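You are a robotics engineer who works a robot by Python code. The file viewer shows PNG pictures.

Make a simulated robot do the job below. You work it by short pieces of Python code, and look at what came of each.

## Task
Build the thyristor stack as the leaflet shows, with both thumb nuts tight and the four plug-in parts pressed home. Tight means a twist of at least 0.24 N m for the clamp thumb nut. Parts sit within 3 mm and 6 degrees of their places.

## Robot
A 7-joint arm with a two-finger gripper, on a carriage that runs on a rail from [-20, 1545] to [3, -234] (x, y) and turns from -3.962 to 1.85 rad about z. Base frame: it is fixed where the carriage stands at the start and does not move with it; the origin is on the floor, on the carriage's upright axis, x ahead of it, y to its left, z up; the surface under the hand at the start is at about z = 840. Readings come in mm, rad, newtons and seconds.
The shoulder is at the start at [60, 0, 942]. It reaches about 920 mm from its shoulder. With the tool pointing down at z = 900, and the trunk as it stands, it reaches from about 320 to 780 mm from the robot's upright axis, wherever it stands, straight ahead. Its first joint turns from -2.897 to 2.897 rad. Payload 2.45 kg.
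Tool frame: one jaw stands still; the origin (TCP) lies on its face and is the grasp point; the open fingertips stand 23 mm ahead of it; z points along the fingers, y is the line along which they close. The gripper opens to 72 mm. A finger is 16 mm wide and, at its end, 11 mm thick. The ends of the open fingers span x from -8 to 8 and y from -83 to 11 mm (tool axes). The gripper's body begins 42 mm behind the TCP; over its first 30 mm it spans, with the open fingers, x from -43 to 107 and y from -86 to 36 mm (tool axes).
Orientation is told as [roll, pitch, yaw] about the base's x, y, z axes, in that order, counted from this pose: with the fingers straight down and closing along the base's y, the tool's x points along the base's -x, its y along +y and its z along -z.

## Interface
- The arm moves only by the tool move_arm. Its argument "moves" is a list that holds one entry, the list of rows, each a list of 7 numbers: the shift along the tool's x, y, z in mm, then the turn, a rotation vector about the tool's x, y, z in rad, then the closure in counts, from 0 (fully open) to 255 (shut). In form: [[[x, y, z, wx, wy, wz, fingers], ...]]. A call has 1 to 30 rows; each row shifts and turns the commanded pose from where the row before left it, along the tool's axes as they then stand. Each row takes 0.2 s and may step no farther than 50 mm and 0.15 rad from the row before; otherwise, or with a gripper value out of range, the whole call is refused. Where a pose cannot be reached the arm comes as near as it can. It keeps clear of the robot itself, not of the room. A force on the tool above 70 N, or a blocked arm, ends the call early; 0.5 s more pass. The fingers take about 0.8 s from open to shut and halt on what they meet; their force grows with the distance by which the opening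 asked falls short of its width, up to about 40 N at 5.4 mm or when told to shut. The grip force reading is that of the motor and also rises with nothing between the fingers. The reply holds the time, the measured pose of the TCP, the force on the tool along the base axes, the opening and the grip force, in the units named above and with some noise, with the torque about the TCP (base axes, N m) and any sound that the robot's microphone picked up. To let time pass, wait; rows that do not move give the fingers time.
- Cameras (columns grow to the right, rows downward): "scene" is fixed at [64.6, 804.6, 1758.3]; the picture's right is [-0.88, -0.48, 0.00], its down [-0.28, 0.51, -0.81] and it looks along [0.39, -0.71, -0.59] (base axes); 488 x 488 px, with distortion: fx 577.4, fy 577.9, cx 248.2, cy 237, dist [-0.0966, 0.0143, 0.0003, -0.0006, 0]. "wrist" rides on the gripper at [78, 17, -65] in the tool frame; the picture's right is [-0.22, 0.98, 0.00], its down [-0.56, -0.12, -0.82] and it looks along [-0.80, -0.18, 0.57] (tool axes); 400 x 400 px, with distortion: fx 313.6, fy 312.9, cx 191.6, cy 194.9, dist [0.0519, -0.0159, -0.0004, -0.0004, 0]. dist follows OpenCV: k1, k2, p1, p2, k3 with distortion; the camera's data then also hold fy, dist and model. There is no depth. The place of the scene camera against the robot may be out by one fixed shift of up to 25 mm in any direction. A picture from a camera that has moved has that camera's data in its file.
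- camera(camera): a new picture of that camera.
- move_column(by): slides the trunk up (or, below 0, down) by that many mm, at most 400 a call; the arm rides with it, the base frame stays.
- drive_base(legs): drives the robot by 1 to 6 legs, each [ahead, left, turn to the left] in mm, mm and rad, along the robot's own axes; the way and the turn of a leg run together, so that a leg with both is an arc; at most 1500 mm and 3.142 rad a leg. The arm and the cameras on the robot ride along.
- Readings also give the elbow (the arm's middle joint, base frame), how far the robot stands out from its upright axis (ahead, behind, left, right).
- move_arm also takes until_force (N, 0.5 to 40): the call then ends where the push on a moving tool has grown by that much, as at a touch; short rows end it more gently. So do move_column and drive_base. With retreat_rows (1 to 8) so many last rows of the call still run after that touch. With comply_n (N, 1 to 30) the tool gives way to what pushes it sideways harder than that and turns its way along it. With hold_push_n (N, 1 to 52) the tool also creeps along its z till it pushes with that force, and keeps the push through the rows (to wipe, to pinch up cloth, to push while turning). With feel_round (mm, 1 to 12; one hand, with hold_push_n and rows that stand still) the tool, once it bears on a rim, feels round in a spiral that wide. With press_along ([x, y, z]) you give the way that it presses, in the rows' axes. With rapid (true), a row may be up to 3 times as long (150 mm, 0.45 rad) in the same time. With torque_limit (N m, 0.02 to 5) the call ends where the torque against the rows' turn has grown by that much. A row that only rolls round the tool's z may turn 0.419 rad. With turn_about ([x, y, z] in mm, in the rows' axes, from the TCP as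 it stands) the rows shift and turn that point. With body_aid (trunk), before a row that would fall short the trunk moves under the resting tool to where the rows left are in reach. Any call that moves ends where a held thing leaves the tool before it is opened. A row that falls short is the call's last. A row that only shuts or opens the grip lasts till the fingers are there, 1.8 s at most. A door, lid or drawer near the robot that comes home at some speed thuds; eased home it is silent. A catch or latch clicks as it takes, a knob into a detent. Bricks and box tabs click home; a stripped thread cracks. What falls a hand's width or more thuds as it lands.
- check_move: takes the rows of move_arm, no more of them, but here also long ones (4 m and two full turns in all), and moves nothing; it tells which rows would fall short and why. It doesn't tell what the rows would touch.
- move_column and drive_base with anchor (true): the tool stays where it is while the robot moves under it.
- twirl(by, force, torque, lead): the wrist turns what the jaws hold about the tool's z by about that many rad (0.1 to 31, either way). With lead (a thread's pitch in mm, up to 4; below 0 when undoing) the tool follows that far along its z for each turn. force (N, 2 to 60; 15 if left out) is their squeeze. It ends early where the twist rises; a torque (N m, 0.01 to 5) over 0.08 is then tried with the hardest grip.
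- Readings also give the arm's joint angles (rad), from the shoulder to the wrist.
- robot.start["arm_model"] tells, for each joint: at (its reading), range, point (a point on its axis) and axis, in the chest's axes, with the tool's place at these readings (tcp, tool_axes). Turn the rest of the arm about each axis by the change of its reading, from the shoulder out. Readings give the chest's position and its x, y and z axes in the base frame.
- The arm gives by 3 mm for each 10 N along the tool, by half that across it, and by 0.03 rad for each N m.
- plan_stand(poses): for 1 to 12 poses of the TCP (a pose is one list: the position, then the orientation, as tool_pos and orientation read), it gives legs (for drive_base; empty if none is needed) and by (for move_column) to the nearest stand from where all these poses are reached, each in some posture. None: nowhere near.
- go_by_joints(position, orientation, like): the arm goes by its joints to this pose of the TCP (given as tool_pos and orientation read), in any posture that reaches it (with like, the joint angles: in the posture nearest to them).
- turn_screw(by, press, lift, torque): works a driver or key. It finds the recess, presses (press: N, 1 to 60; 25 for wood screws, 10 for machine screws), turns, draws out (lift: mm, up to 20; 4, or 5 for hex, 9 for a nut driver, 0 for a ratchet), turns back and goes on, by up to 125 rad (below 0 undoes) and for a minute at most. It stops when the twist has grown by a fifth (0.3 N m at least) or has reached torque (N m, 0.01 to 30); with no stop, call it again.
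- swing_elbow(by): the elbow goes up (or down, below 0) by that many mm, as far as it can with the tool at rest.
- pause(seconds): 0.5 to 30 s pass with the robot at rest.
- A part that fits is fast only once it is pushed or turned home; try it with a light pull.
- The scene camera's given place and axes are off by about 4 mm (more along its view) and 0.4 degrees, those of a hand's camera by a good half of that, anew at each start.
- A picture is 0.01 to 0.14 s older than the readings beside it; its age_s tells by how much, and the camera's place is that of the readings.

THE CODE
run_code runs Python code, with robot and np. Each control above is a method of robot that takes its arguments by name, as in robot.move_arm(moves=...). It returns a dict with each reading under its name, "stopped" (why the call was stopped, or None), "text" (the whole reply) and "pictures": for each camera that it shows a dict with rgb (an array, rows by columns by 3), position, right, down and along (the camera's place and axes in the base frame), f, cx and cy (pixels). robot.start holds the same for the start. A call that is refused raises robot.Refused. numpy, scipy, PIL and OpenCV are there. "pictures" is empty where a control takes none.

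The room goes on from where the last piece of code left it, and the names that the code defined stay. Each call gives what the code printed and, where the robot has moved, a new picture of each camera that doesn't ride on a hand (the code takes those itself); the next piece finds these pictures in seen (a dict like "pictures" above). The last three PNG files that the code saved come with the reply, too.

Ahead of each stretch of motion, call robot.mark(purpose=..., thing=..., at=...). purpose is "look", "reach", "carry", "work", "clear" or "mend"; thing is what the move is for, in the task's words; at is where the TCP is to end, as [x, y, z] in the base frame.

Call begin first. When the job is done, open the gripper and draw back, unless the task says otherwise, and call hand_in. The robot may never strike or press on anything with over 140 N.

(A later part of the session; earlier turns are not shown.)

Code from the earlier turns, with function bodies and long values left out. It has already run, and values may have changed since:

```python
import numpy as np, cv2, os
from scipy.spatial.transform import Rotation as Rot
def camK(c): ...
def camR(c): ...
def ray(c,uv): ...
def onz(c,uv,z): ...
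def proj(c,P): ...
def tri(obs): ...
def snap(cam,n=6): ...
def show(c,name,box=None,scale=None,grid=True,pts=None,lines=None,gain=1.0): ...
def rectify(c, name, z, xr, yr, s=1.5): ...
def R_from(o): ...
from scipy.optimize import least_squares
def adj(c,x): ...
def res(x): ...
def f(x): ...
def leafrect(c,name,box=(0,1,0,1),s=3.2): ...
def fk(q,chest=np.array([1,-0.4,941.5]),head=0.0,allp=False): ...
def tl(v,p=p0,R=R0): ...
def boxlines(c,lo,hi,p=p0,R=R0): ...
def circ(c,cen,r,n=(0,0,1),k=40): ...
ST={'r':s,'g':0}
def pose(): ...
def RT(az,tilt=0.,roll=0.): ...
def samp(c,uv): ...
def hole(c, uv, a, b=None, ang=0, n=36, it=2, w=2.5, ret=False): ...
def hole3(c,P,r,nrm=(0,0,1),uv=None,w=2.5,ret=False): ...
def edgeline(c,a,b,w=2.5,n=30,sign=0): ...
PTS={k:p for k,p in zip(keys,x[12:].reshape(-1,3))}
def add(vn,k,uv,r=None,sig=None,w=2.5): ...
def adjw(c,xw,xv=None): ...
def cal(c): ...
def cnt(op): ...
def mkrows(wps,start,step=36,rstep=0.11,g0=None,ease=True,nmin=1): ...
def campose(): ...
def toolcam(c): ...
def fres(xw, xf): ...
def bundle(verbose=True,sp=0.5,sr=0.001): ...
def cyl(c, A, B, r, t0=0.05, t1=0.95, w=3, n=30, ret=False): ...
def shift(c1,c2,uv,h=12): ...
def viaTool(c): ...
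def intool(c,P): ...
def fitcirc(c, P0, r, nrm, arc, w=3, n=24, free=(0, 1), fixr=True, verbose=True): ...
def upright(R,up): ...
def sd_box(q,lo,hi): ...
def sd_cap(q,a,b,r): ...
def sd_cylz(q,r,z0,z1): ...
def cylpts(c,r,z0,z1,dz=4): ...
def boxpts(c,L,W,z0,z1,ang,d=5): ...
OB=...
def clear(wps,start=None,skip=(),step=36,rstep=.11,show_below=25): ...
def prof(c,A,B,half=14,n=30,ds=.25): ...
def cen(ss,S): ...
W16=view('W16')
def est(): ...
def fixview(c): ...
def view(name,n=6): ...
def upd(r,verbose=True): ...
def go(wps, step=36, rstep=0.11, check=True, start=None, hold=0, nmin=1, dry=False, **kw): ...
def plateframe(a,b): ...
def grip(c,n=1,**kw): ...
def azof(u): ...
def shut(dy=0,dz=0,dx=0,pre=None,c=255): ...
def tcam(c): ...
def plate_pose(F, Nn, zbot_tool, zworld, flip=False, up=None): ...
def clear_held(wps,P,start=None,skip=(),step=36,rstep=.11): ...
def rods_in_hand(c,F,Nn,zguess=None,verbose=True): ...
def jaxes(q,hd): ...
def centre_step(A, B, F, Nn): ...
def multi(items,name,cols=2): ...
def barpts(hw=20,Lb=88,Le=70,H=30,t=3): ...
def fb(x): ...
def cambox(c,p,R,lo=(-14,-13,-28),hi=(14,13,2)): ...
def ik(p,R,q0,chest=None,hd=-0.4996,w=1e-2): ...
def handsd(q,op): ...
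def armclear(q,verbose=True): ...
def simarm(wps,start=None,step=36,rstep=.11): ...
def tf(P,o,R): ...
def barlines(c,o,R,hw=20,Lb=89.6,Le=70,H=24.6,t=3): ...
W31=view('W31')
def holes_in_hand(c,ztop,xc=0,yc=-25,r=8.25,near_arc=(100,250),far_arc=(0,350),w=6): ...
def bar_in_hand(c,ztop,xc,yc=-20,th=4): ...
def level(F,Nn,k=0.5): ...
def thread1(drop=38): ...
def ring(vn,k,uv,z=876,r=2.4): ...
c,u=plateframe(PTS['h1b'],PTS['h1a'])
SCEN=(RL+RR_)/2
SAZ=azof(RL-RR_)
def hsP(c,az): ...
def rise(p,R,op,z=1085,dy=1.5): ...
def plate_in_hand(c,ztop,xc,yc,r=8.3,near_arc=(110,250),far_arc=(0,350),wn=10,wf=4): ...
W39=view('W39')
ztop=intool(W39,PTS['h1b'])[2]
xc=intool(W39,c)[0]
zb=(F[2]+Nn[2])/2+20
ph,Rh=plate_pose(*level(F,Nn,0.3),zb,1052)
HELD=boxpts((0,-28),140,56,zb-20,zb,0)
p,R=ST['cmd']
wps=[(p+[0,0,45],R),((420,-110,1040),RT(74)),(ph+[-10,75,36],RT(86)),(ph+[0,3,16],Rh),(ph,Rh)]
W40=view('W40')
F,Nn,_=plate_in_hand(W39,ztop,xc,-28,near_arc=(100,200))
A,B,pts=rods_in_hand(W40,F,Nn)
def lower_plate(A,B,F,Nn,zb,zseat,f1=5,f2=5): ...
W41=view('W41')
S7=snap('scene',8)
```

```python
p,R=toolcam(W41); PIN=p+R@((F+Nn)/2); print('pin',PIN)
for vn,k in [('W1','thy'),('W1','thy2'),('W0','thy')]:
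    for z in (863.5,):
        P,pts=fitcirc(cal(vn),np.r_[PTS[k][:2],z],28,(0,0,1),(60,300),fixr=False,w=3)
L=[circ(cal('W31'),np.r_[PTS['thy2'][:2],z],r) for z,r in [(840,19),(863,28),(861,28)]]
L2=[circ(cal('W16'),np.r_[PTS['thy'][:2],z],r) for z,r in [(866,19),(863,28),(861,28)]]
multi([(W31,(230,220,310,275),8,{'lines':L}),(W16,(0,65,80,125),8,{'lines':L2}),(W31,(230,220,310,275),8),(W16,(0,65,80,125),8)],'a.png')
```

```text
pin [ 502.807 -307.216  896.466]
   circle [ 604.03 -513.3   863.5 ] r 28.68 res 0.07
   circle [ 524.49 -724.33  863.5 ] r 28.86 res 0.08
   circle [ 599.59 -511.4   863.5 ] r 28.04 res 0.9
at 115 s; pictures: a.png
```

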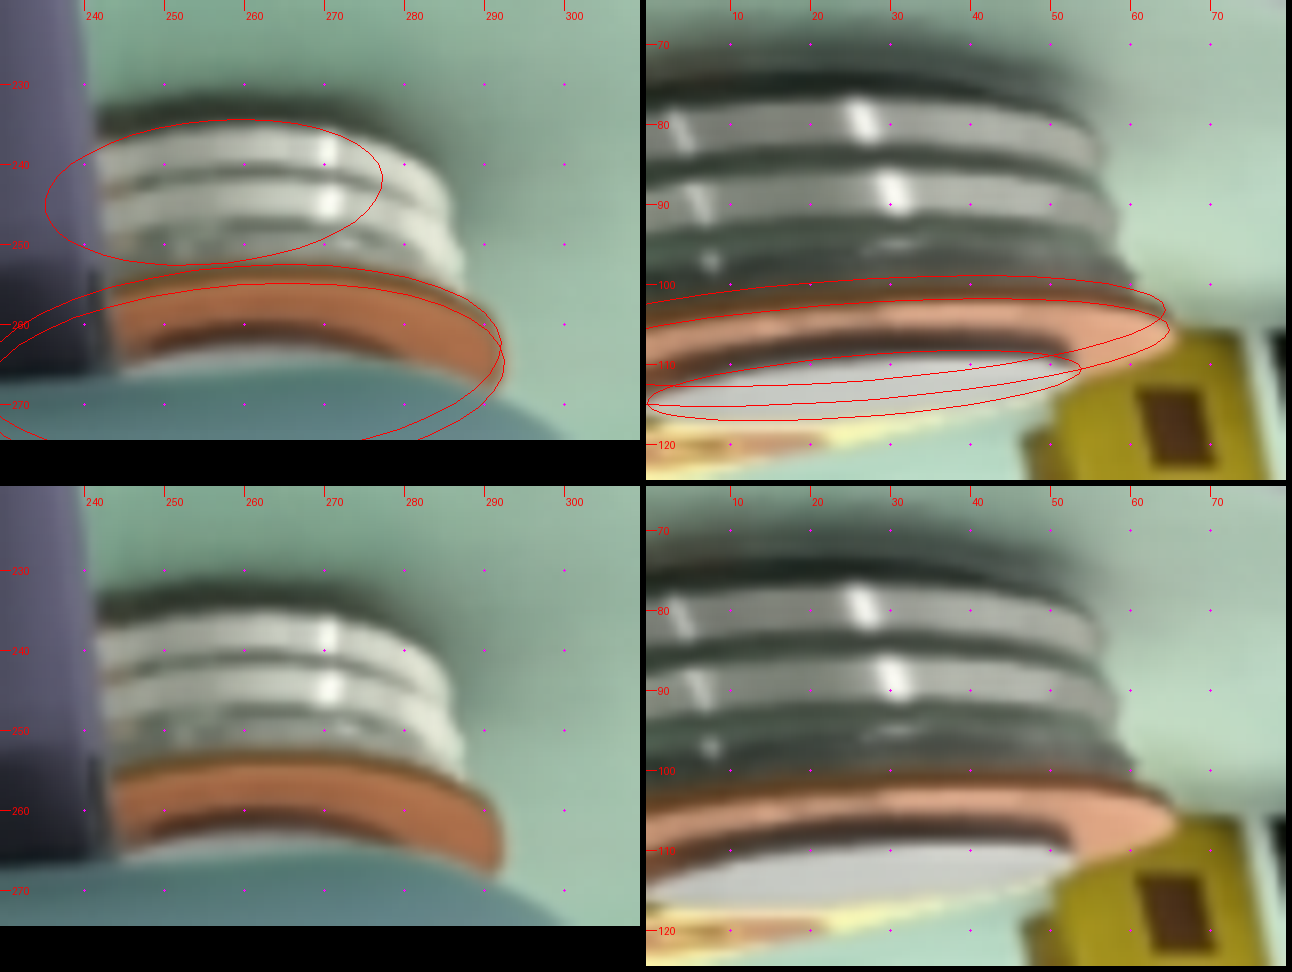

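```python
OB['stack']=np.vstack([OB['stack'],hsP(SCEN,SAZ)+[0,0,36.4]])
Rg=RT(SAZ); ct=np.array([604.4,-513.0,866]); pg=np.r_[ct[:2],848+23]+Rg[:,1]*(29+4)
p,R=ST['cmd']
wps=rise(p,R,64)+[((520,-420,1105),RT(SAZ),cnt(70)),(pg+[-3,8,110],Rg,cnt(70)),(pg+[0,0,40],Rg,cnt(70)),(pg,Rg,cnt(70))]
g=ST['g'];ST['g']=cnt(64); clear(wps,start=(p,R)); simarm(wps); ST['g']=g
robot.mark(purpose='clear',thing='heat sink 1',at=list(wps[2][0]))
grip(cnt(64))
robot.mark(purpose='reach',thing='thyristor 1',at=list(pg))
go(wps)
W42=view('W42'); t=tcam(W42); T0=intool(W42,ct); print(T0)
Pt,pts=fitcirc(t,T0,19,(0,0,-1),(0,350),w=6,fixr=False)
show(W42,'a.png',(0,40,260,280),pts=pts,scale=3)
```

```text
clearances [((1.2, 0.25), ('stack', 'fix')), ((4.2, 17), ('thy1', 'fix')), ((7.3, 0.25), ('rodL', 'box')), ((7.9, 16), ('thy1', 'mov')), ((8.1, 0.75), ('stack', 'mov')), ((13.2, 0.25), ('rodR', 'flange')), ((15.8, 0.25), ('rodL', 'flange')), ((20.4, 0.25), ('rodR', 'wrist'))] rows 17
   sim q [ 0.16  1.02  0.33  1.55 -0.66  0.76 -1.89] err 0.0 min arm clear 40
   arm clear {'upper': 250, 'hub': 249, 'root': 190, 'fore': 120} elbow [ 350. -472. 1289.]
t 116.2 pos [474.6, -308.9, 904.8] F [-0.61, 0.15, -0.71] T [0.01, 0.0, 0.03] open 64.3 gf 0.1 q [-0.18  0.74  0.26  2.14 -0.66  0.38 -1.28] 
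t 120.1 pos [572.2, -509.9, 870.4] F [-1.4, 0.5, -1.0] T [0.01, 0.01, 0.04] open 69.7 gf 0.1 q [ 0.17  1.02  0.34  1.55 -0.69  0.76 -1.86] 
   rows 17 est [ 571.8 -509.5  870.2] err [ 0.4  3.8 -0.8] [-0.2  1.2  5. ] est-cmd [ 0.4  3.8 -0.8]
[  4.012 -32.584   4.184]
   circle [  3.39 -32.43   4.18] r 18.88 res 0.15
at 120 s; pictures: scene, a.png
```

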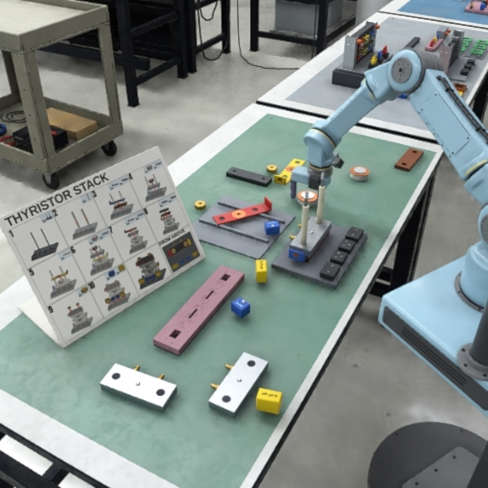

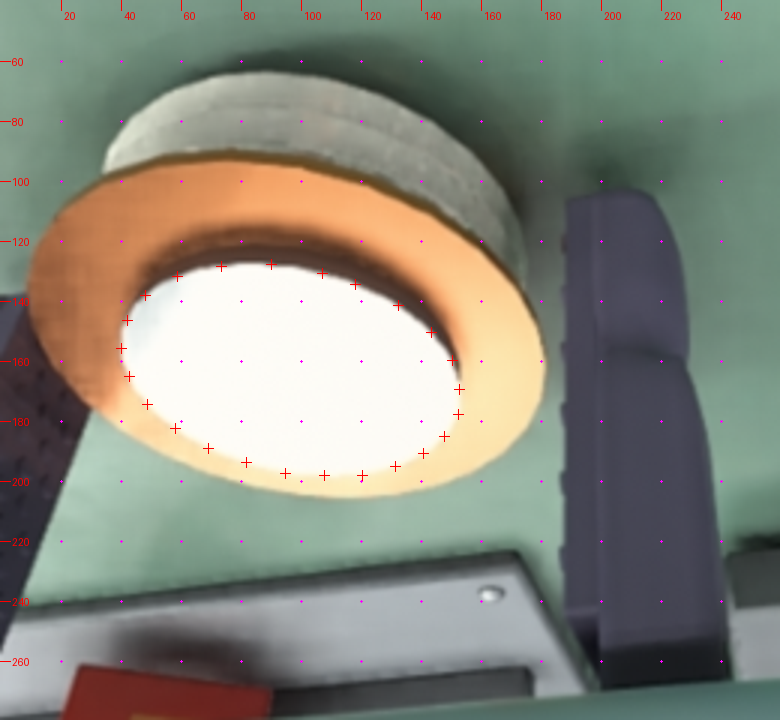

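```python
def resync(k=0.6):
    p,R=est(); pc,Rq=ST['cmd']
    ST['cmd']=(pc+k*(p-pc),Rq@Rot.from_rotvec(k*Rot.from_matrix(Rq.T@R).as_rotvec()).as_matrix())
_go=go
def go(wps,**kw):
    r=_go(wps,**kw)
    if r is not None and np.linalg.norm(r['contact_force'][:2])<2: resync(0.5)
    return r
resync(0.8)
shut(dx=3.4,dy=-3,pre=cnt(64))
W43=view('W43'); t=tcam(W43); zt=intool(W43,ct)[2]
Pt,pts=fitcirc(t,(0,-29,zt),19,(0,0,-1),(0,350),w=6,fixr=False)
Pfl,pts2=fitcirc(t,Pt+[0,0,3],29,(0,0,-1),[(110,250)],w=4)
show(W43,'a.png',(0,40,260,280),pts=np.vstack([pts,pts2]),scale=3)
```

```text
t 121.3 pos [573.2, -514.4, 871.2] F [0.7, 1.4, 0.2] T [0.01, 0.01, -0.03] open 57.3 gf 39.3 q [ 0.17  1.03  0.35  1.54 -0.69  0.78 -1.87] 
   circle [ -0.94 -28.9    5.02] r 19.08 res 0.21
   circle [ -0.94 -29.1    8.02] r 29 res 0.11
at 121 s; pictures: scene, a.png
```

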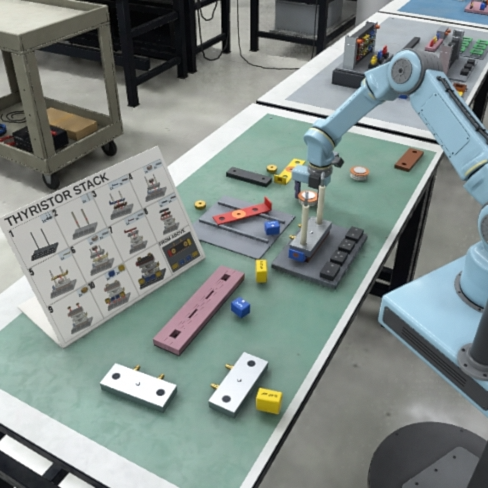

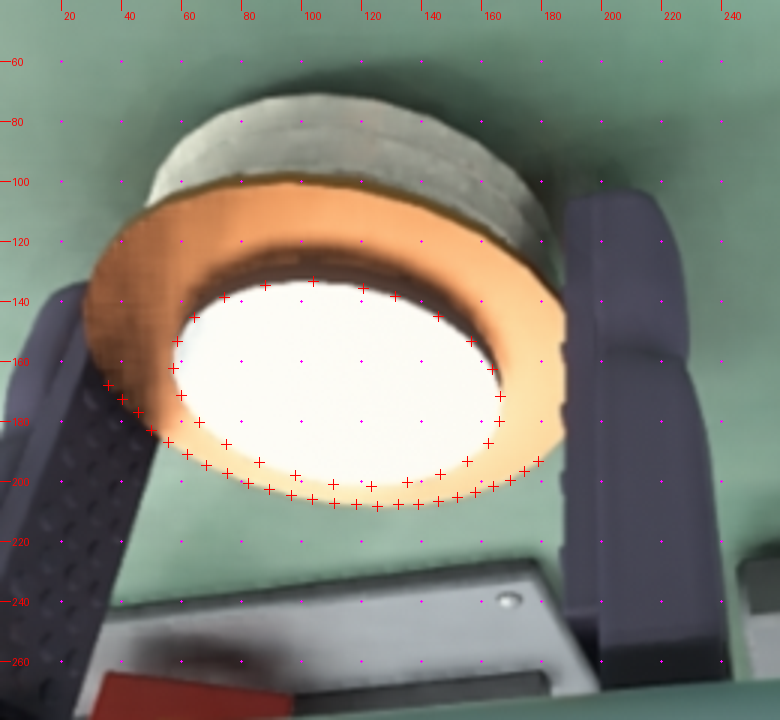

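```python
del OB['thy1']
TC1=np.array([Pt[0],-29.0,Pt[2]+26])
PINW=np.array([503.4,-308.0,896.4]); Rh=RT(SAZ)
ph=PINW+[0,0,45]-Rh@TC1
p,R=ST['cmd']
HELD=cylpts(TC1,29,TC1[2]-26,TC1[2])
wps=[(p+[0,0,60],R),((540,-440,1060),Rh),(ph+[0,-18,122],Rh),(ph+[0,0,85],Rh),(ph+[0,0,45],Rh),(ph,Rh)]
clear_held(wps,HELD); clear(wps); simarm(wps)
robot.mark(purpose='carry',thing='thyristor 1',at=list(ph-[0,0,45]))
go(wps)
W44=view('W44'); t=tcam(W44)
Pt2,pts=fitcirc(t,Pt,19,(0,0,-1),(0,350),w=6,fixr=False)
Pp=intool(W44,PINW); print(Pp)
multi([(W44,(0,0,260,280),3,{'pts':pts}),(W44,(110,35,170,85),8,{'lines':[circ(t,Pp,4),circ(t,Pp-[0,0,3],2.3)]})],'a.png')
```

```text
held clearances {'rodL': (12.8, 12.7), 'rodR': (10.2, 11.3)} rows 15
  clearances [((11.1, 13.75), ('rodL', 'box')), ((18.4, 15), ('rodR', 'flange')), ((18.5, 15), ('rodL', 'flange')), ((19.3, 9), ('rodR', 'mov')), ((20.0, 9), ('rodR', 'fix')), ((24.8, 15), ('rodL', 'body')), ((24.9, 15), ('rodR', 'body'))] rows 15
   sim q [-0.07  0.59  0.39  2.14 -0.61  0.57 -1.41] err 0.0 min arm clear 82
   arm clear {'upper': 342, 'hub': 377, 'root': 281, 'fore': 82} elbow [ 295. -350. 1423.]
t 124.8 pos [475.9, -310.7, 972.3] F [0.1, -1.1, -2.9] T [0.0, 0.07, -0.01] open 57.3 gf 38.8 q [-0.06  0.6   0.4   2.13 -0.62  0.57 -1.4 ] 
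   rows 15 est [ 475.8 -310.4  972.5] err [ 1.4 -1.2  0.1] [ 2.5 -4.  -4.4] est-cmd [ 1.4 -1.2  0.1]
   circle [ -0.92 -28.91   5.02] r 19.07 res 0.31
[ -2.045 -27.268  76.238]
at 125 s; pictures: scene, a.png
```

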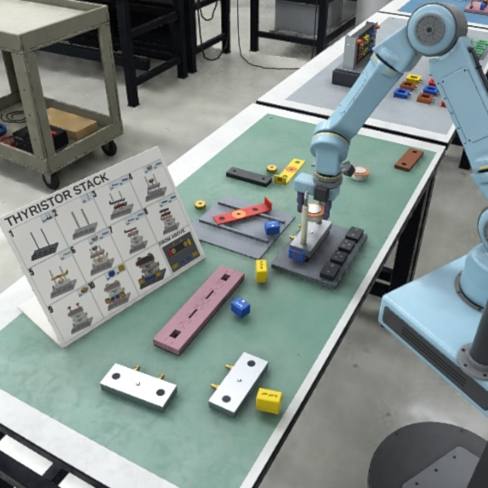

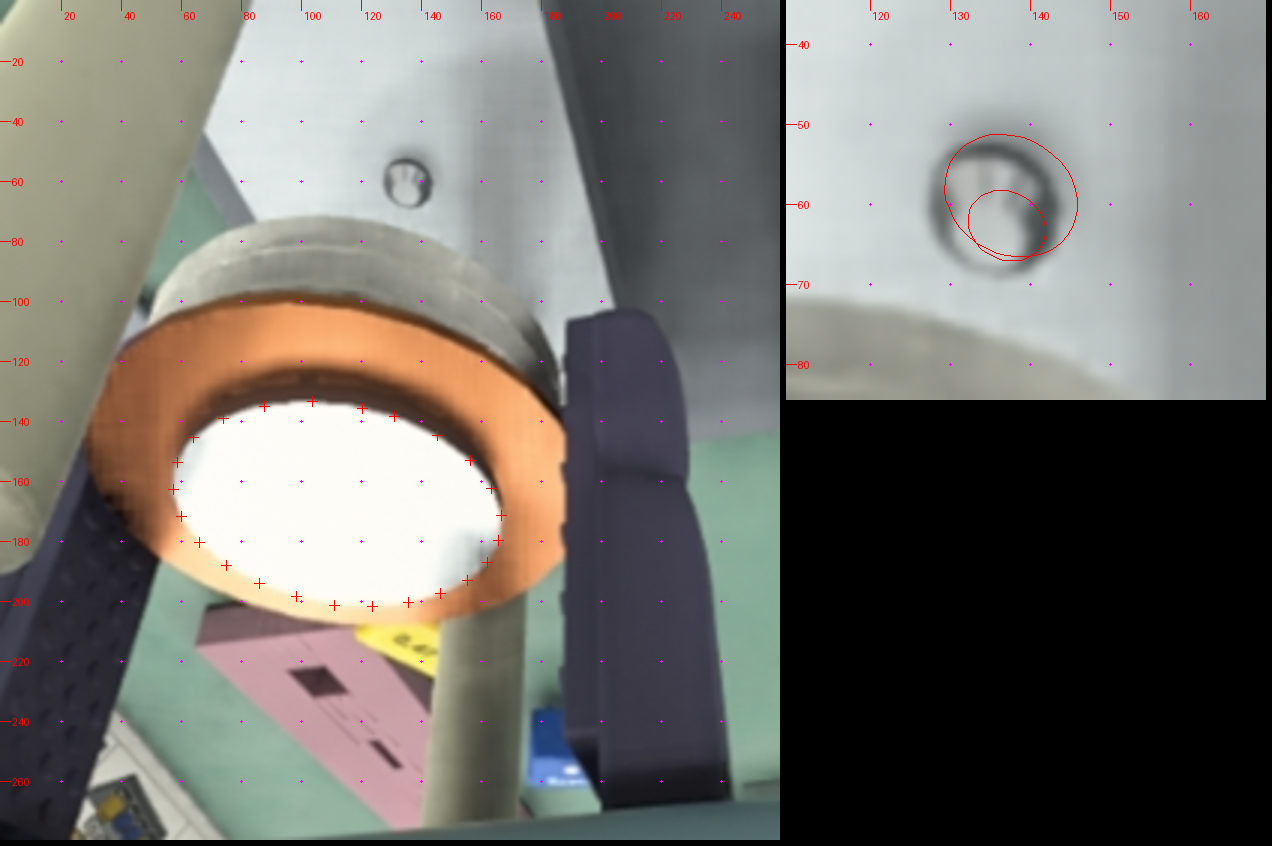

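```python
Pw=onz(cal(W44),(135.5,59.8),896.4); print(Pw)
p,R=toolcam(W44)
tgt=Pw-Rh@TC1
go([(tgt+[0,0,9],Rh)],start=(p,R),step=16)
W45=view('W45')
p,R=est(); d=(tgt-p); d[2]=0; print('resid',d)
pc,Rq=ST['cmd']
r=go([(pc+d*0.6+[0,0,-3],Rq),(pc+d*0.6+[0,0,-14],Rq)],step=3,until_force=5)
W46=view('W46'); p,R=est(); print('thyristor underside',p+R@TC1)
Pt2,pts=fitcirc(tcam(W46),Pt,19,(0,0,-1),(0,350),w=6,fixr=False)
show(W46,'a.png',(0,0,260,280),scale=3)
```

```text
[ 504.561 -307.884  896.4  ]
t 126.0 pos [474.2, -310.2, 936.7] F [-0.2, 0.7, -1.6] T [0.01, 0.05, 0.0] open 57.3 gf 39.2 q [-0.12  0.67  0.33  2.14 -0.66  0.47 -1.31] 
   rows 4 est [ 474.5 -309.9  936.5] err [-1.  -0.8  0. ] [-1.4 -0.2  1. ] est-cmd [-0.2 -1.3  0.1]
resid [1.031 0.789 0.   ]
t 127.6 pos [475.3, -309.1, 927.8] F [-0.3, -0.3, -2.4] T [-0.01, 0.09, -0.01] open 57.3 gf 39.0 q [-0.13  0.69  0.32  2.14 -0.67  0.45 -1.3 ] STOP stopped in row 6: the force on the tool changed by as much as was asked; the commanded pose now lies on the row's line, as far along as the tool got
   rows 6 est [ 474.9 -308.9  928.1] err [-0.4 -0.2  5.6] [-0.7 -1.1 -0.1] est-cmd [-0.4 -0.2  0. ]
thyristor underside [ 503.856 -307.748  897.031]
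   circle [ -0.93 -28.94   5.02] r 19.07 res 0.3
at 128 s; pictures: scene, a.png
```

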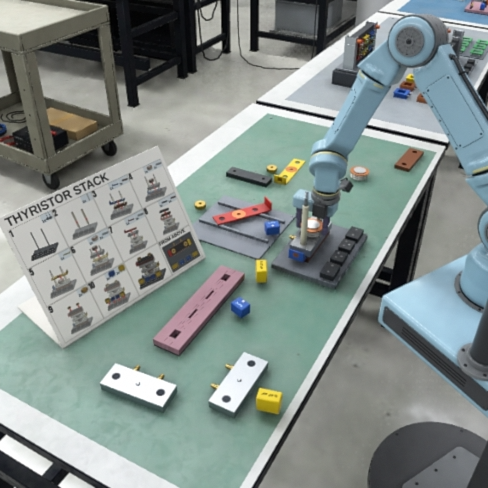

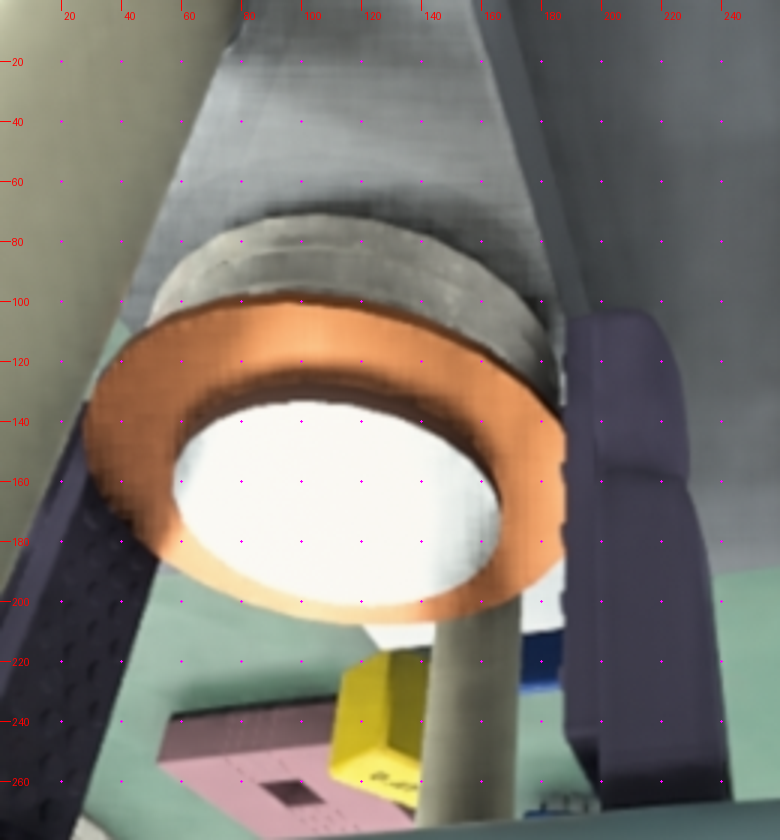

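```python
barP=np.vstack([boxpts((10,0),160,40,0,4,0,3),boxpts((88,0),4,40,0,24.6,0,3)])
OB['stack']=np.vstack([OB['stack'],cylpts(SCEN,29,897,922.4)])
cy,uy=plateframe(PTS['yh2'],PTS['yh']); RY=Rot.from_euler('z',azof(uy),degrees=True).as_matrix(); oy=np.r_[cy[:2],840]
OB['yellow']=tf(barP,oy,RY)
Rg=RT(azof(uy)-90,12); tipc=oy+RY@[90,-2,8]; pg=tipc-Rg[:,2]*23+Rg[:,1]*3.5
p,R=ST['cmd']
wps=rise(p,R,66,z=1075)+[((560,-420,1095),RT(60,4),cnt(45)),(pg+[-30,10,110],RT(12,12),cnt(22)),(pg+[-8,0,36],Rg,cnt(20))]
g=ST['g'];ST['g']=cnt(66); clear(wps+[(pg,Rg)],start=(p,R),rstep=.135); simarm(wps+[(pg,Rg)],rstep=.135); go(wps+[(pg,Rg)],dry=True,rstep=.135); ST['g']=g
robot.mark(purpose='clear',thing='thyristor 1',at=list(wps[2][0]))
grip(cnt(66))
W47=view('W47'); Pt3,_=fitcirc(tcam(W47),Pt,19,(0,0,-1),(0,350),w=6,fixr=False)
robot.mark(purpose='reach',thing='yellow bus bar',at=list(pg))
go(wps,rstep=.135)
W48=view('W48'); show(W48,'a.png',(0,0,400,280),lines=barlines(cal(W48),oy,RY,Lb=90,t=4))
```

```text
clearances [((0.4, 0.25), ('stack', 'fix')), ((2.5, 19), ('yellow', 'mov')), ((3.5, 19), ('yellow', 'fix')), ((6.6, 1), ('stack', 'mov')), ((7.3, 0.25), ('rodL', 'box')), ((14.6, 0.25), ('rodL', 'flange')), ((14.9, 19), ('black', 'fix')), ((15.5, 0.25), ('rodR', 'flange'))] rows 19
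   sim q [ 0.01  1.29  0.13  0.82 -0.29  0.99 -0.78] err 0.0 min arm clear 59
   arm clear {'upper': 135, 'hub': 120, 'root': 125, 'fore': 136} elbow [ 408. -449. 1181.]
19 every row is in reach
t 128.2 pos [475.2, -309.1, 928.0] F [-0.75, -0.27, -0.63] T [-0.02, 0.01, 0.03] open 65.8 gf 0.0 q [-0.13  0.69  0.32  2.14 -0.67  0.45 -1.3 ] 
   circle [ -0.55 -29.14   5.02] r 19.01 res 0.2
t 132.2 pos [710.8, -568.3, 906.5] F [-0.1, 0.0, 0.0] T [0.0, 0.02, -0.01] open 20.5 gf 0.0 q [ 0.02  1.21  0.14  0.9  -0.3   1.   -0.78] 
   rows 18 est [ 710.7 -568.3  907. ] err [ 0.2 -1.5  0.5] [-1.3  0.2 -1.6] est-cmd [ 0.2 -1.5  0.5]
at 132 s; pictures: scene, a.png
```

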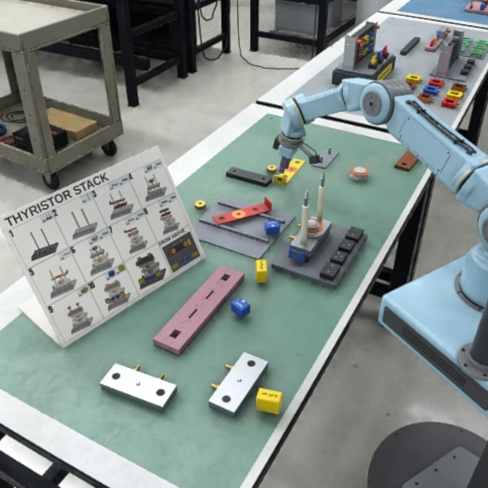

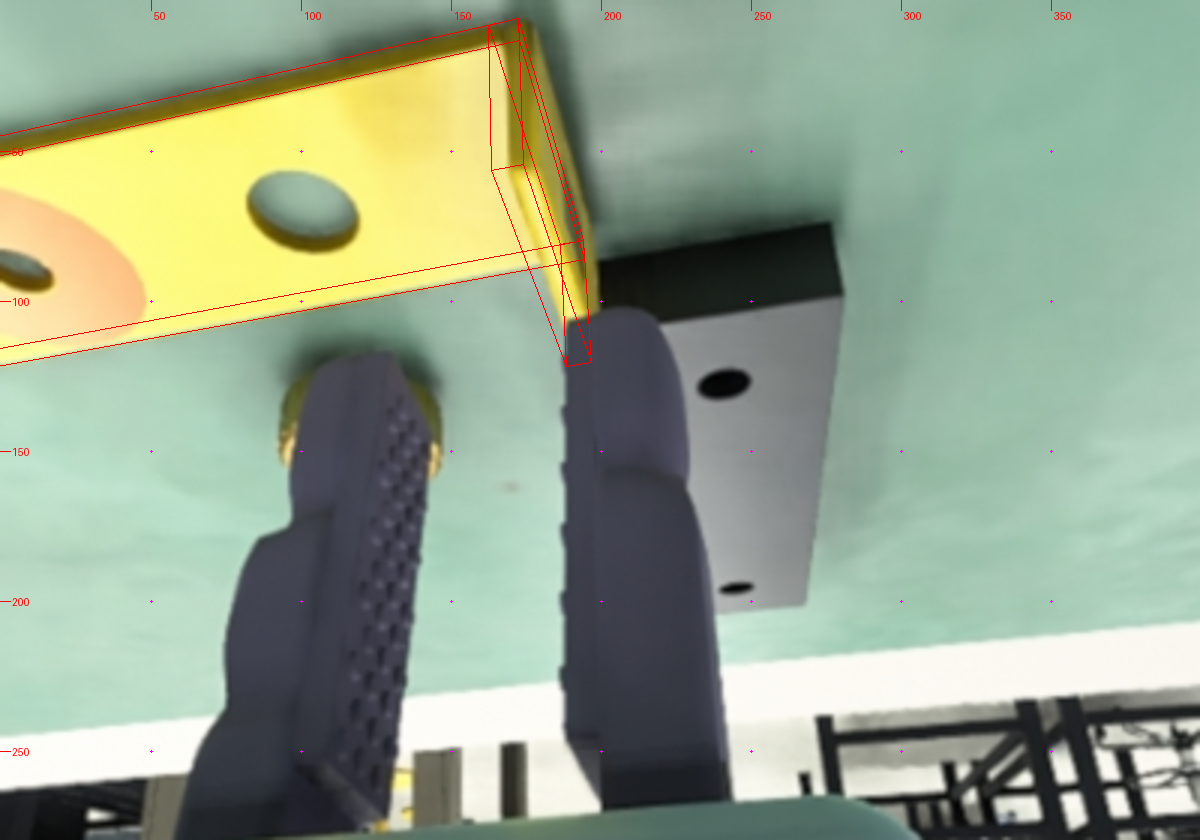

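```python
c=cal(W48); Ph,_=fitcirc(c,onz(c,(100.5,70),844),8.3,(0,0,1),(0,350),w=3); print(PTS['yh2'],(onz(c,(174,54.5),864.6)-oy)@RY,(onz(c,(177.8,53.8),864.6)-oy)@RY)
add('W48','yh2',(100.5,70),8.3); add('W48','bk1',(240.7,127.3),4.7); add('W48','bk2',(245,195.4),4.7)
tipc=oy+RY@[92,-2,8]; pg=tipc-Rg[:,2]*23+Rg[:,1]*2.5
r=go([(pg+[-5,1,22],Rg),(pg,Rg,cnt(18))],start='est',step=12,until_force=5)
W49=view('W49'); show(W49,'a.png',(60,40,300,220),scale=4,lines=barlines(cal(W49),oy,RY,Lb=92,t=4))
```

```text
circle [ 722.91 -609.79  844.  ] r 8.3 res 0.09
[ 723.492 -610.099  843.845] [89.955 19.877 24.6  ] [91.348 19.829 24.6  ]
W48 yh2 [100.88  70.88] d [0.4 0.9] r 8.21
W48 bk1 [240.86 127.79] d [0.2 0.5] r 4.7
W48 bk2 [245.01 195.66] d [0.  0.3] r 4.65
t 134.1 pos [717.8, -564.3, 869.3] F [-0.2, -1.0, 0.9] T [0.01, -0.01, -0.02] open 18.5 gf 0.0 q [ 0.01  1.29  0.14  0.84 -0.3   0.98 -0.77] 
   rows 5 est [ 718.3 -564.3  869.7] err [-0.2  1.5 -0.7] [-1.9  2.   0.1] est-cmd [-0.1  0.7 -0.5]
at 134 s; pictures: scene, a.png
```

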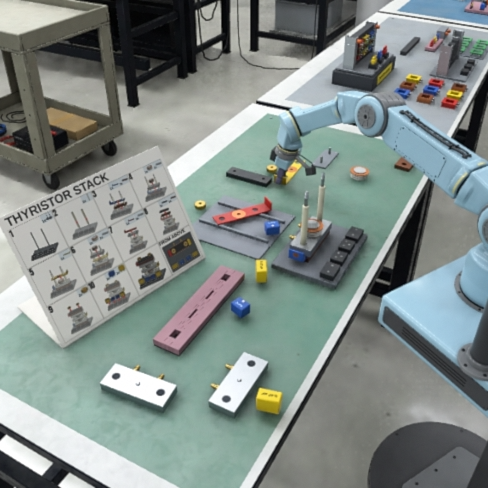

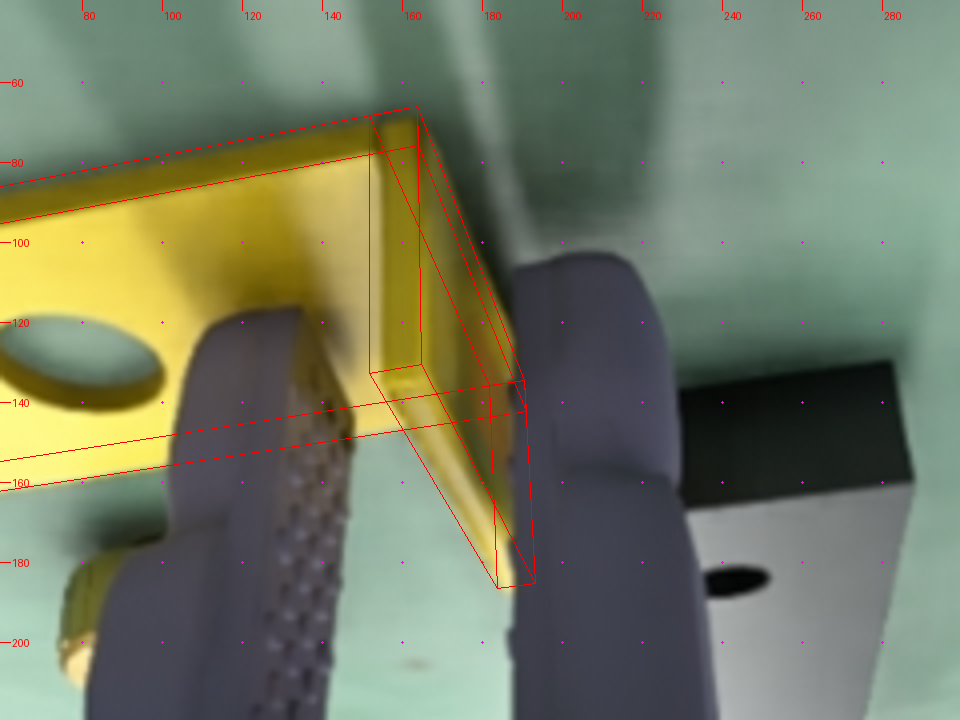

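```python
shut(dy=-2.8,pre=cnt(9))
W50=view('W50')
p50,R50=toolcam(W50); OB.pop('yellow'); barP=np.vstack([boxpts((11,0),162,40,0,4,0,3),boxpts((90,0),4,40,0,24.6,0,3)]); HELD=(tf(barP,oy,RY)-p50)@R50; oB=(oy-p50)@R50; RBt=R50.T@RY
OB['pegs']=np.vstack([cylpts((659.3,-741),5,845,897),cylpts((660.3,-811),5,845,897)])
p,R=ST['cmd']
Rs=Rot.from_euler('z',75,degrees=True).as_matrix()@R; ps=np.array([530,-545,p[2]])
print('centre',ps+Rs@oB, azof((Rs@RBt)[:,0]))
wps=[(p+[-3,2,35],R),((640,-555,935),Rot.from_euler('z',35,degrees=True).as_matrix()@R),(ps+[8,0,35],Rs),(ps+[0,0,8],Rs)]
clear(wps,rstep=.135); clear_held(wps,HELD,rstep=.135); simarm(wps,rstep=.135)
robot.mark(purpose='carry',thing='yellow bus bar (set down within upright reach)',at=list(ps))
go(wps,rstep=.135)
p,R=ST['cmd']
r=go([(p+[0,0,-14],R)],step=4,until_force=3)
W51=view('W51'); show(W51,'a.png',(0,0,400,280),scale=2)
```

```text
t 134.9 pos [717.6, -568.1, 870.2] F [2.2, 0.1, 0.4] T [0.06, 0.04, 0.05] open 3.8 gf 38.1 q [ 0.01  1.3   0.14  0.82 -0.3   0.99 -0.78] 
centre [ 621.255 -561.111  839.719] 167.96395475548167
  clearances [((15.3, 0.25), ('black', 'fix')), ((15.3, 0.25), ('black', 'mov'))] rows 13
  held clearances {'stand': (26.1, 0.3), 'black': (4.6, 0.3), 'nut1': (14.8, 0.3)} rows 13
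   sim q [ 0.41  1.04  0.49  1.58 -0.57  0.81 -1.91] err 0.0 min arm clear 135
   arm clear {'upper': 295, 'hub': 300, 'root': 252, 'fore': 180} elbow [ 294. -537. 1284.]
t 138.0 pos [529.2, -545.3, 878.5] F [-0.7, 0.2, -2.2] T [0.01, 0.18, 0.0] open 3.8 gf 38.1 q [ 0.41  1.03  0.48  1.58 -0.56  0.82 -1.91] 
   rows 13 est [ 529.3 -545.3  877.3] err [-0.7 -0.3 -0.7] [-1.5  7.1 -3.9] est-cmd [-0.7 -0.3 -0.7]
t 139.5 pos [528.6, -544.9, 869.3] F [0.6, 0.1, -2.1] T [0.0, 0.09, 0.03] open 3.8 gf 38.3 q [ 0.41  1.05  0.48  1.59 -0.56  0.79 -1.91] STOP stopped in row 5: the force on the tool changed by as much as was asked; the commanded pose now lies on the row's line, as far along as the tool got
   rows 5 est [ 528.5 -545.4  869.9] err [-1.1 -0.2  6.3] [ 3.2 -5.9 -0.8] est-cmd [-1.1 -0.2  0. ]
at 139 s; pictures: scene, a.png
```

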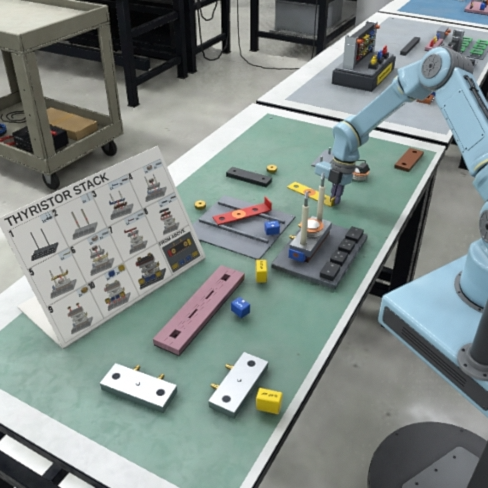

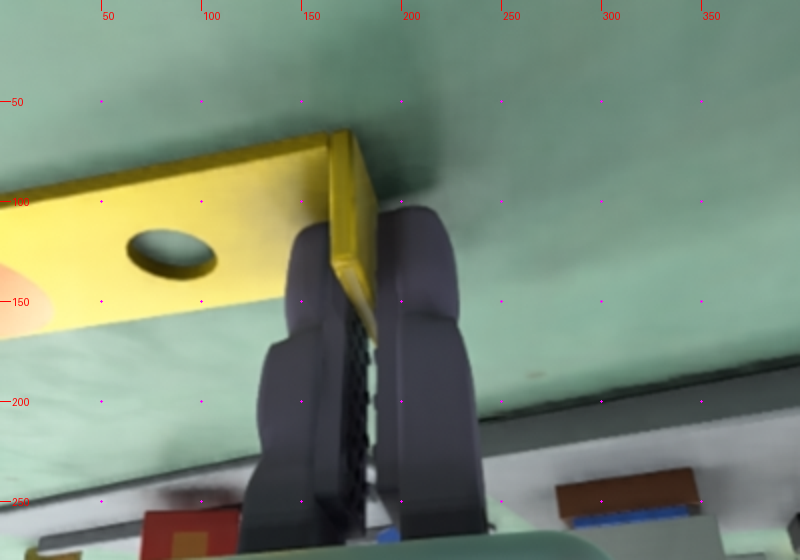

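```python
p,R=est(); oy=p+R@oB; oy[2]=840; azy=azof((R@RBt)[:,0]); RY=Rot.from_euler('z',azy,degrees=True).as_matrix(); OB['yellow']=tf(barP,oy,RY)
Rg=RT(azy-180); pg=np.r_[oy[:2],863]+Rg[:,1]*24+Rg[:,0]*5
p,R=ST['cmd']
wps=[(p+R[:,1]*2.5+[0,0,32],R,cnt(22)),((p+pg)/2+[0,0,48],RT(32,4),cnt(45)),(pg+[0,0,32],Rg,cnt(54)),(pg+[0,0,9],Rg,cnt(54))]
g=ST['g'];ST['g']=cnt(16); clear(wps,start=(p,R),rstep=.135); simarm(wps,rstep=.135); ST['g']=g
robot.mark(purpose='clear',thing='yellow bus bar',at=list(wps[0][0]))
grip(cnt(16))
robot.mark(purpose='reach',thing='yellow bus bar',at=list(pg))
go(wps,rstep=.135)
W52=view('W52'); zt=intool(W52,oy+[0,0,4]); print(zt)
F,Nn,pts=bar_in_hand(W52,zt[2],zt[0],zt[1]); show(W52,'a.png',(0,0,260,280),pts=pts,scale=3)
```

```text
clearances [((0.6, 0.25), ('yellow', 'fix')), ((7.0, 0.25), ('yellow', 'mov'))] rows 15
   sim q [-0.05  1.09 -0.02  1.29 -0.2   0.89 -0.5 ] err 0.0 min arm clear 132
   arm clear {'upper': 195, 'hub': 185, 'root': 151, 'fore': 132} elbow [ 396. -422. 1261.]
t 140.0 pos [527.9, -543.3, 869.9] F [0.17, -0.09, -0.39] T [0.0, -0.01, -0.01] open 16.0 gf 0.1 q [ 0.41  1.05  0.48  1.59 -0.56  0.79 -1.91] 
t 144.0 pos [620.8, -536.3, 872.0] F [0.1, -0.3, 0.0] T [0.02, -0.04, -0.01] open 56.0 gf 0.1 q [-0.05  1.09 -0.02  1.29 -0.21  0.89 -0.5 ] 
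   rows 15 est [ 620.5 -536.3  872.1] err [0.5 0.9 0.1] [ 0.5 -1.6 -0.3] est-cmd [0.5 0.9 0.1]
[ -4.613 -24.987  28.046]
   F [-55.42 -25.65  30.03] N [ 44.57 -26.12  28.77] res [ 1.2 -1.5  1.9 -4.3 -1.   3.2  1.9 -0.6 -2.2 -0.5]
at 144 s; pictures: scene, a.png
```

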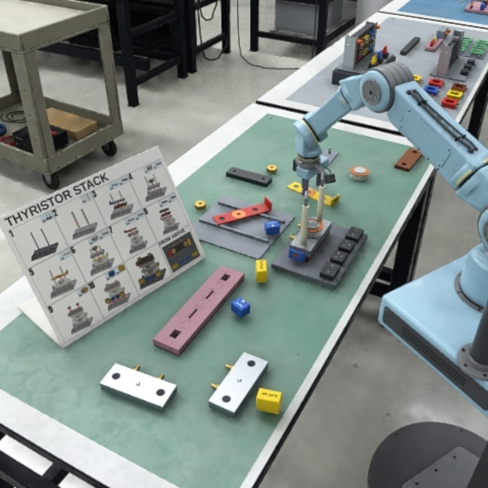

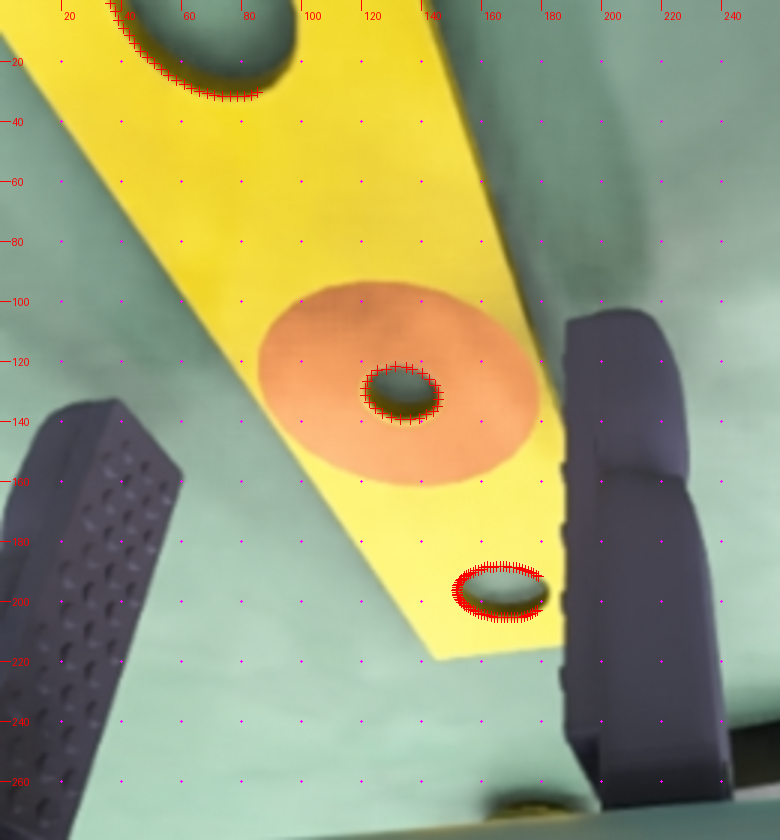

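```python
def bar_in_hand(c,ztop,xc,yc=-20,th=4,sy=.4):
    t=tcam(c)
    F,pf=fitcirc(t,(xc-50,yc,ztop),8.3,(0,0,-1),[(-45,45),(130,230),(45,130)],w=3,verbose=False)
    Nb,pn=fitcirc(t,(xc+50,yc,ztop+th),8.3,(0,0,-1),(120,240),w=6,verbose=False)
    C,pc=fitcirc(t,(xc,yc,ztop),5.05,(0,0,-1),(0,350),w=4,verbose=False)
    uF,uN,uC=proj(t,F),proj(t,Nb),proj(t,C)
    def mod(x):
        e=np.array([1,x[3],x[4]]);e/=np.linalg.norm(e); return x[:3]-50*e,x[:3]+50*e,x[:3],e
    def f(x):
        a,b,m,e=mod(x); return np.r_[(proj(t,a)-uF)/.3,(proj(t,b+[0,0,th])-uN)/1.0,(proj(t,m)-uC)/.3,(x[2]-ztop)/.7,x[4]/.02,(x[1]-yc)/sy,x[3]/.01]
    so=least_squares(f,[xc,yc,ztop,0,0]); a,b,m,e=mod(so.x)
    print('   F',a.round(2),'N',b.round(2),'res',so.fun.round(1))
    return a,b,np.vstack([pf,pn,pc])
F,Nn,pts=bar_in_hand(W52,zt[2],zt[0],zt[1],th=0,sy=3)
p,R=ST['cmd']; m=(F+Nn)/2
p2=p+R@[m[0]+5,m[1]+22,0]
r=go([(p2+[0,0,-4],R),(p2+[0,0,-13],R)],step=2.5,until_force=2.5)
print('tip z',est()[0][2]-23)
shut(dy=-1.6,dz=-0.2,pre=cnt(46))
p,R=ST['cmd']
robot.mark(purpose='carry',thing='yellow bus bar',at=[484,-314,946])
go([(p+[-5,3,40],R)],step=20)
W53=view('W53'); F,Nn,pts=bar_in_hand(W53,19,-5,-20,th=0); show(W53,'a.png',(0,0,260,280),pts=pts,scale=3)
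```

```text
F [-54.36 -25.5   29.01] N [ 45.63 -24.97  28.34] res [ 0.  -0.  -0.4 -0.5  0.2  0.4  0.9 -0.3 -0.1  0.5]
t 146.0 pos [619.4, -539.4, 863.7] F [-0.4, 0.9, -0.6] T [0.01, -0.01, -0.03] open 54.1 gf 0.0 q [-0.05  1.1  -0.02  1.28 -0.21  0.88 -0.5 ] STOP stopped in row 7: the force on the tool changed by as much as was asked; the commanded pose now lies on the row's line, as far along as the tool got
   rows 7 est [ 619.3 -539.3  863.6] err [0.4 0.4 4.6] [ 0.1 -0.3  1. ] est-cmd [0.4 0.4 0. ]
tip z 840.5785355599875
t 147.0 pos [618.1, -540.7, 863.3] F [0.1, -0.2, -0.2] T [0.04, -0.07, -0.01] open 39.5 gf 39.7 q [-0.04  1.1  -0.02  1.28 -0.21  0.88 -0.5 ] 
t 148.2 pos [611.7, -538.2, 904.1] F [0.5, 0.9, -1.8] T [0.04, -0.08, 0.02] open 39.5 gf 39.5 q [-0.04  1.02 -0.02  1.33 -0.22  0.92 -0.51] 
   rows 4 est [ 611.9 -537.9  904.2] err [-1.9  0.2  0.4] [-0.8 -1.7 -0. ] est-cmd [-1.9  0.2  0.4]
   F [-55.08 -19.9   19.83] N [ 44.92 -20.04  19.24] res [-0.1 -0.1 -0.3 -0.4  0.2  0.4  0.8 -0.3  0.1 -0.1]
at 148 s; pictures: scene, a.png
```

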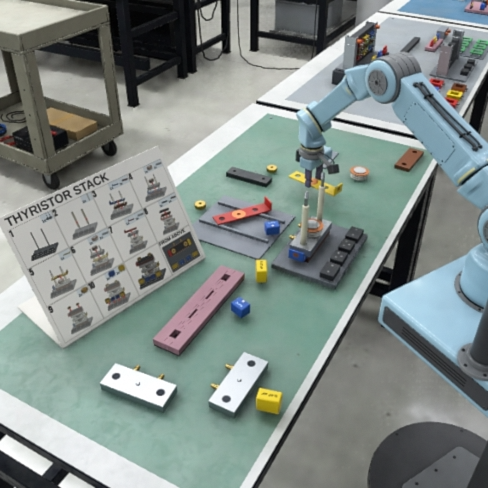

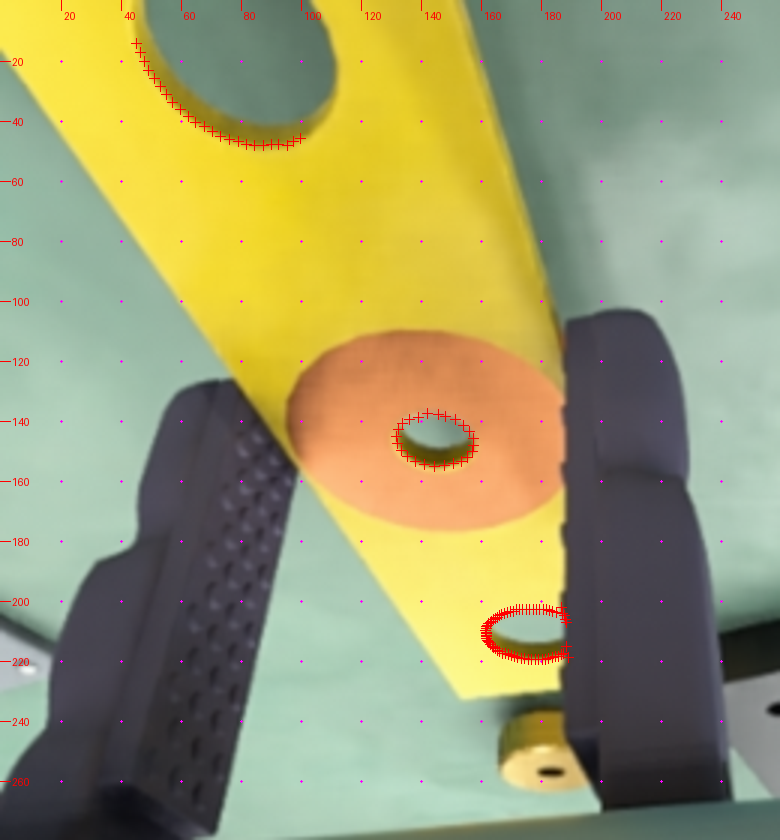

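```python
del OB['yellow']
zb=(F[2]+Nn[2])/2+4
ph,Rh=plate_pose(*level(F,Nn,.3),zb,1052); print(ph,azof(-Rh[:,0]))
HELD=(barP*[1,1,-1])+[(F[0]+Nn[0])/2,-20,zb]
wps=[((590,-520,1000),RT(10)),((530,-430,1100),RT(50)),(ph+[3,-40,36],RT(80)),(ph+[0,-3,16],Rh),(ph,Rh)]
clear_held(wps,HELD,rstep=.135); simarm(wps,rstep=.135)
go(wps,rstep=.135)
r=thread1(39)
W54=view('W54'); F2,N2,_=bar_in_hand(W53,19,-5,-20,th=0); A,B,pts=rods_in_hand(W54,F,Nn); show(W54,'a.png',(0,0,260,280),pts=pts,scale=3); print(shift(W53,W54,(144,146),10))
```

```text
[ 484.071 -314.008 1075.525] 90.48980612359607
  held clearances {'rodL': (12.1, 15), 'rodR': (11.9, 15)} rows 15
   sim q [-0.    0.41  0.46  2.02 -0.49  0.89 -1.69] err 0.0 min arm clear 155
   arm clear {'upper': 374, 'hub': 444, 'root': 361, 'fore': 178} elbow [ 234. -335. 1465.]
t 151.7 pos [486.0, -313.2, 1075.6] F [0.4, 0.0, -1.2] T [0.02, 0.06, 0.0] open 39.5 gf 39.6 q [ 0.    0.42  0.47  2.02 -0.5   0.89 -1.69] 
   rows 15 est [ 485.8 -313.4 1075. ] err [ 1.7  0.6 -0.5] [1.3 1.6 2.5] est-cmd [ 1.7  0.6 -0.5]
t 153.7 pos [484.4, -315.0, 1036.8] F [0.4, 0.4, -2.2] T [0.04, 0.03, -0.02] open 39.5 gf 39.7 q [-0.02  0.48  0.44  2.06 -0.52  0.78 -1.61] 
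   rows 6 est [ 483.8 -314.4 1036.7] err [-1.1 -0.7  0.4] [ 1.4 -0.2  1.9] est-cmd [-1.1 -0.7  0.4]
   F [-55.08 -19.9   19.83] N [ 44.92 -20.04  19.24] res [-0.1 -0.1 -0.3 -0.4  0.2  0.4  0.8 -0.3  0.1 -0.1]
   circle [-56.55 -20.33  -7.11] r 3.05 res 0.1
   circle [ 43.88 -20.25  -7.48] r 2.98 res 0.2
   dz [-0.24] rods [-55.99 -20.18  -7.35] [ 44.02 -20.1   -7.72] minus holes: far [-0.91 -0.27] near [-0.89 -0.06]
[-0.169  0.259]
at 154 s; pictures: scene, a.png
```

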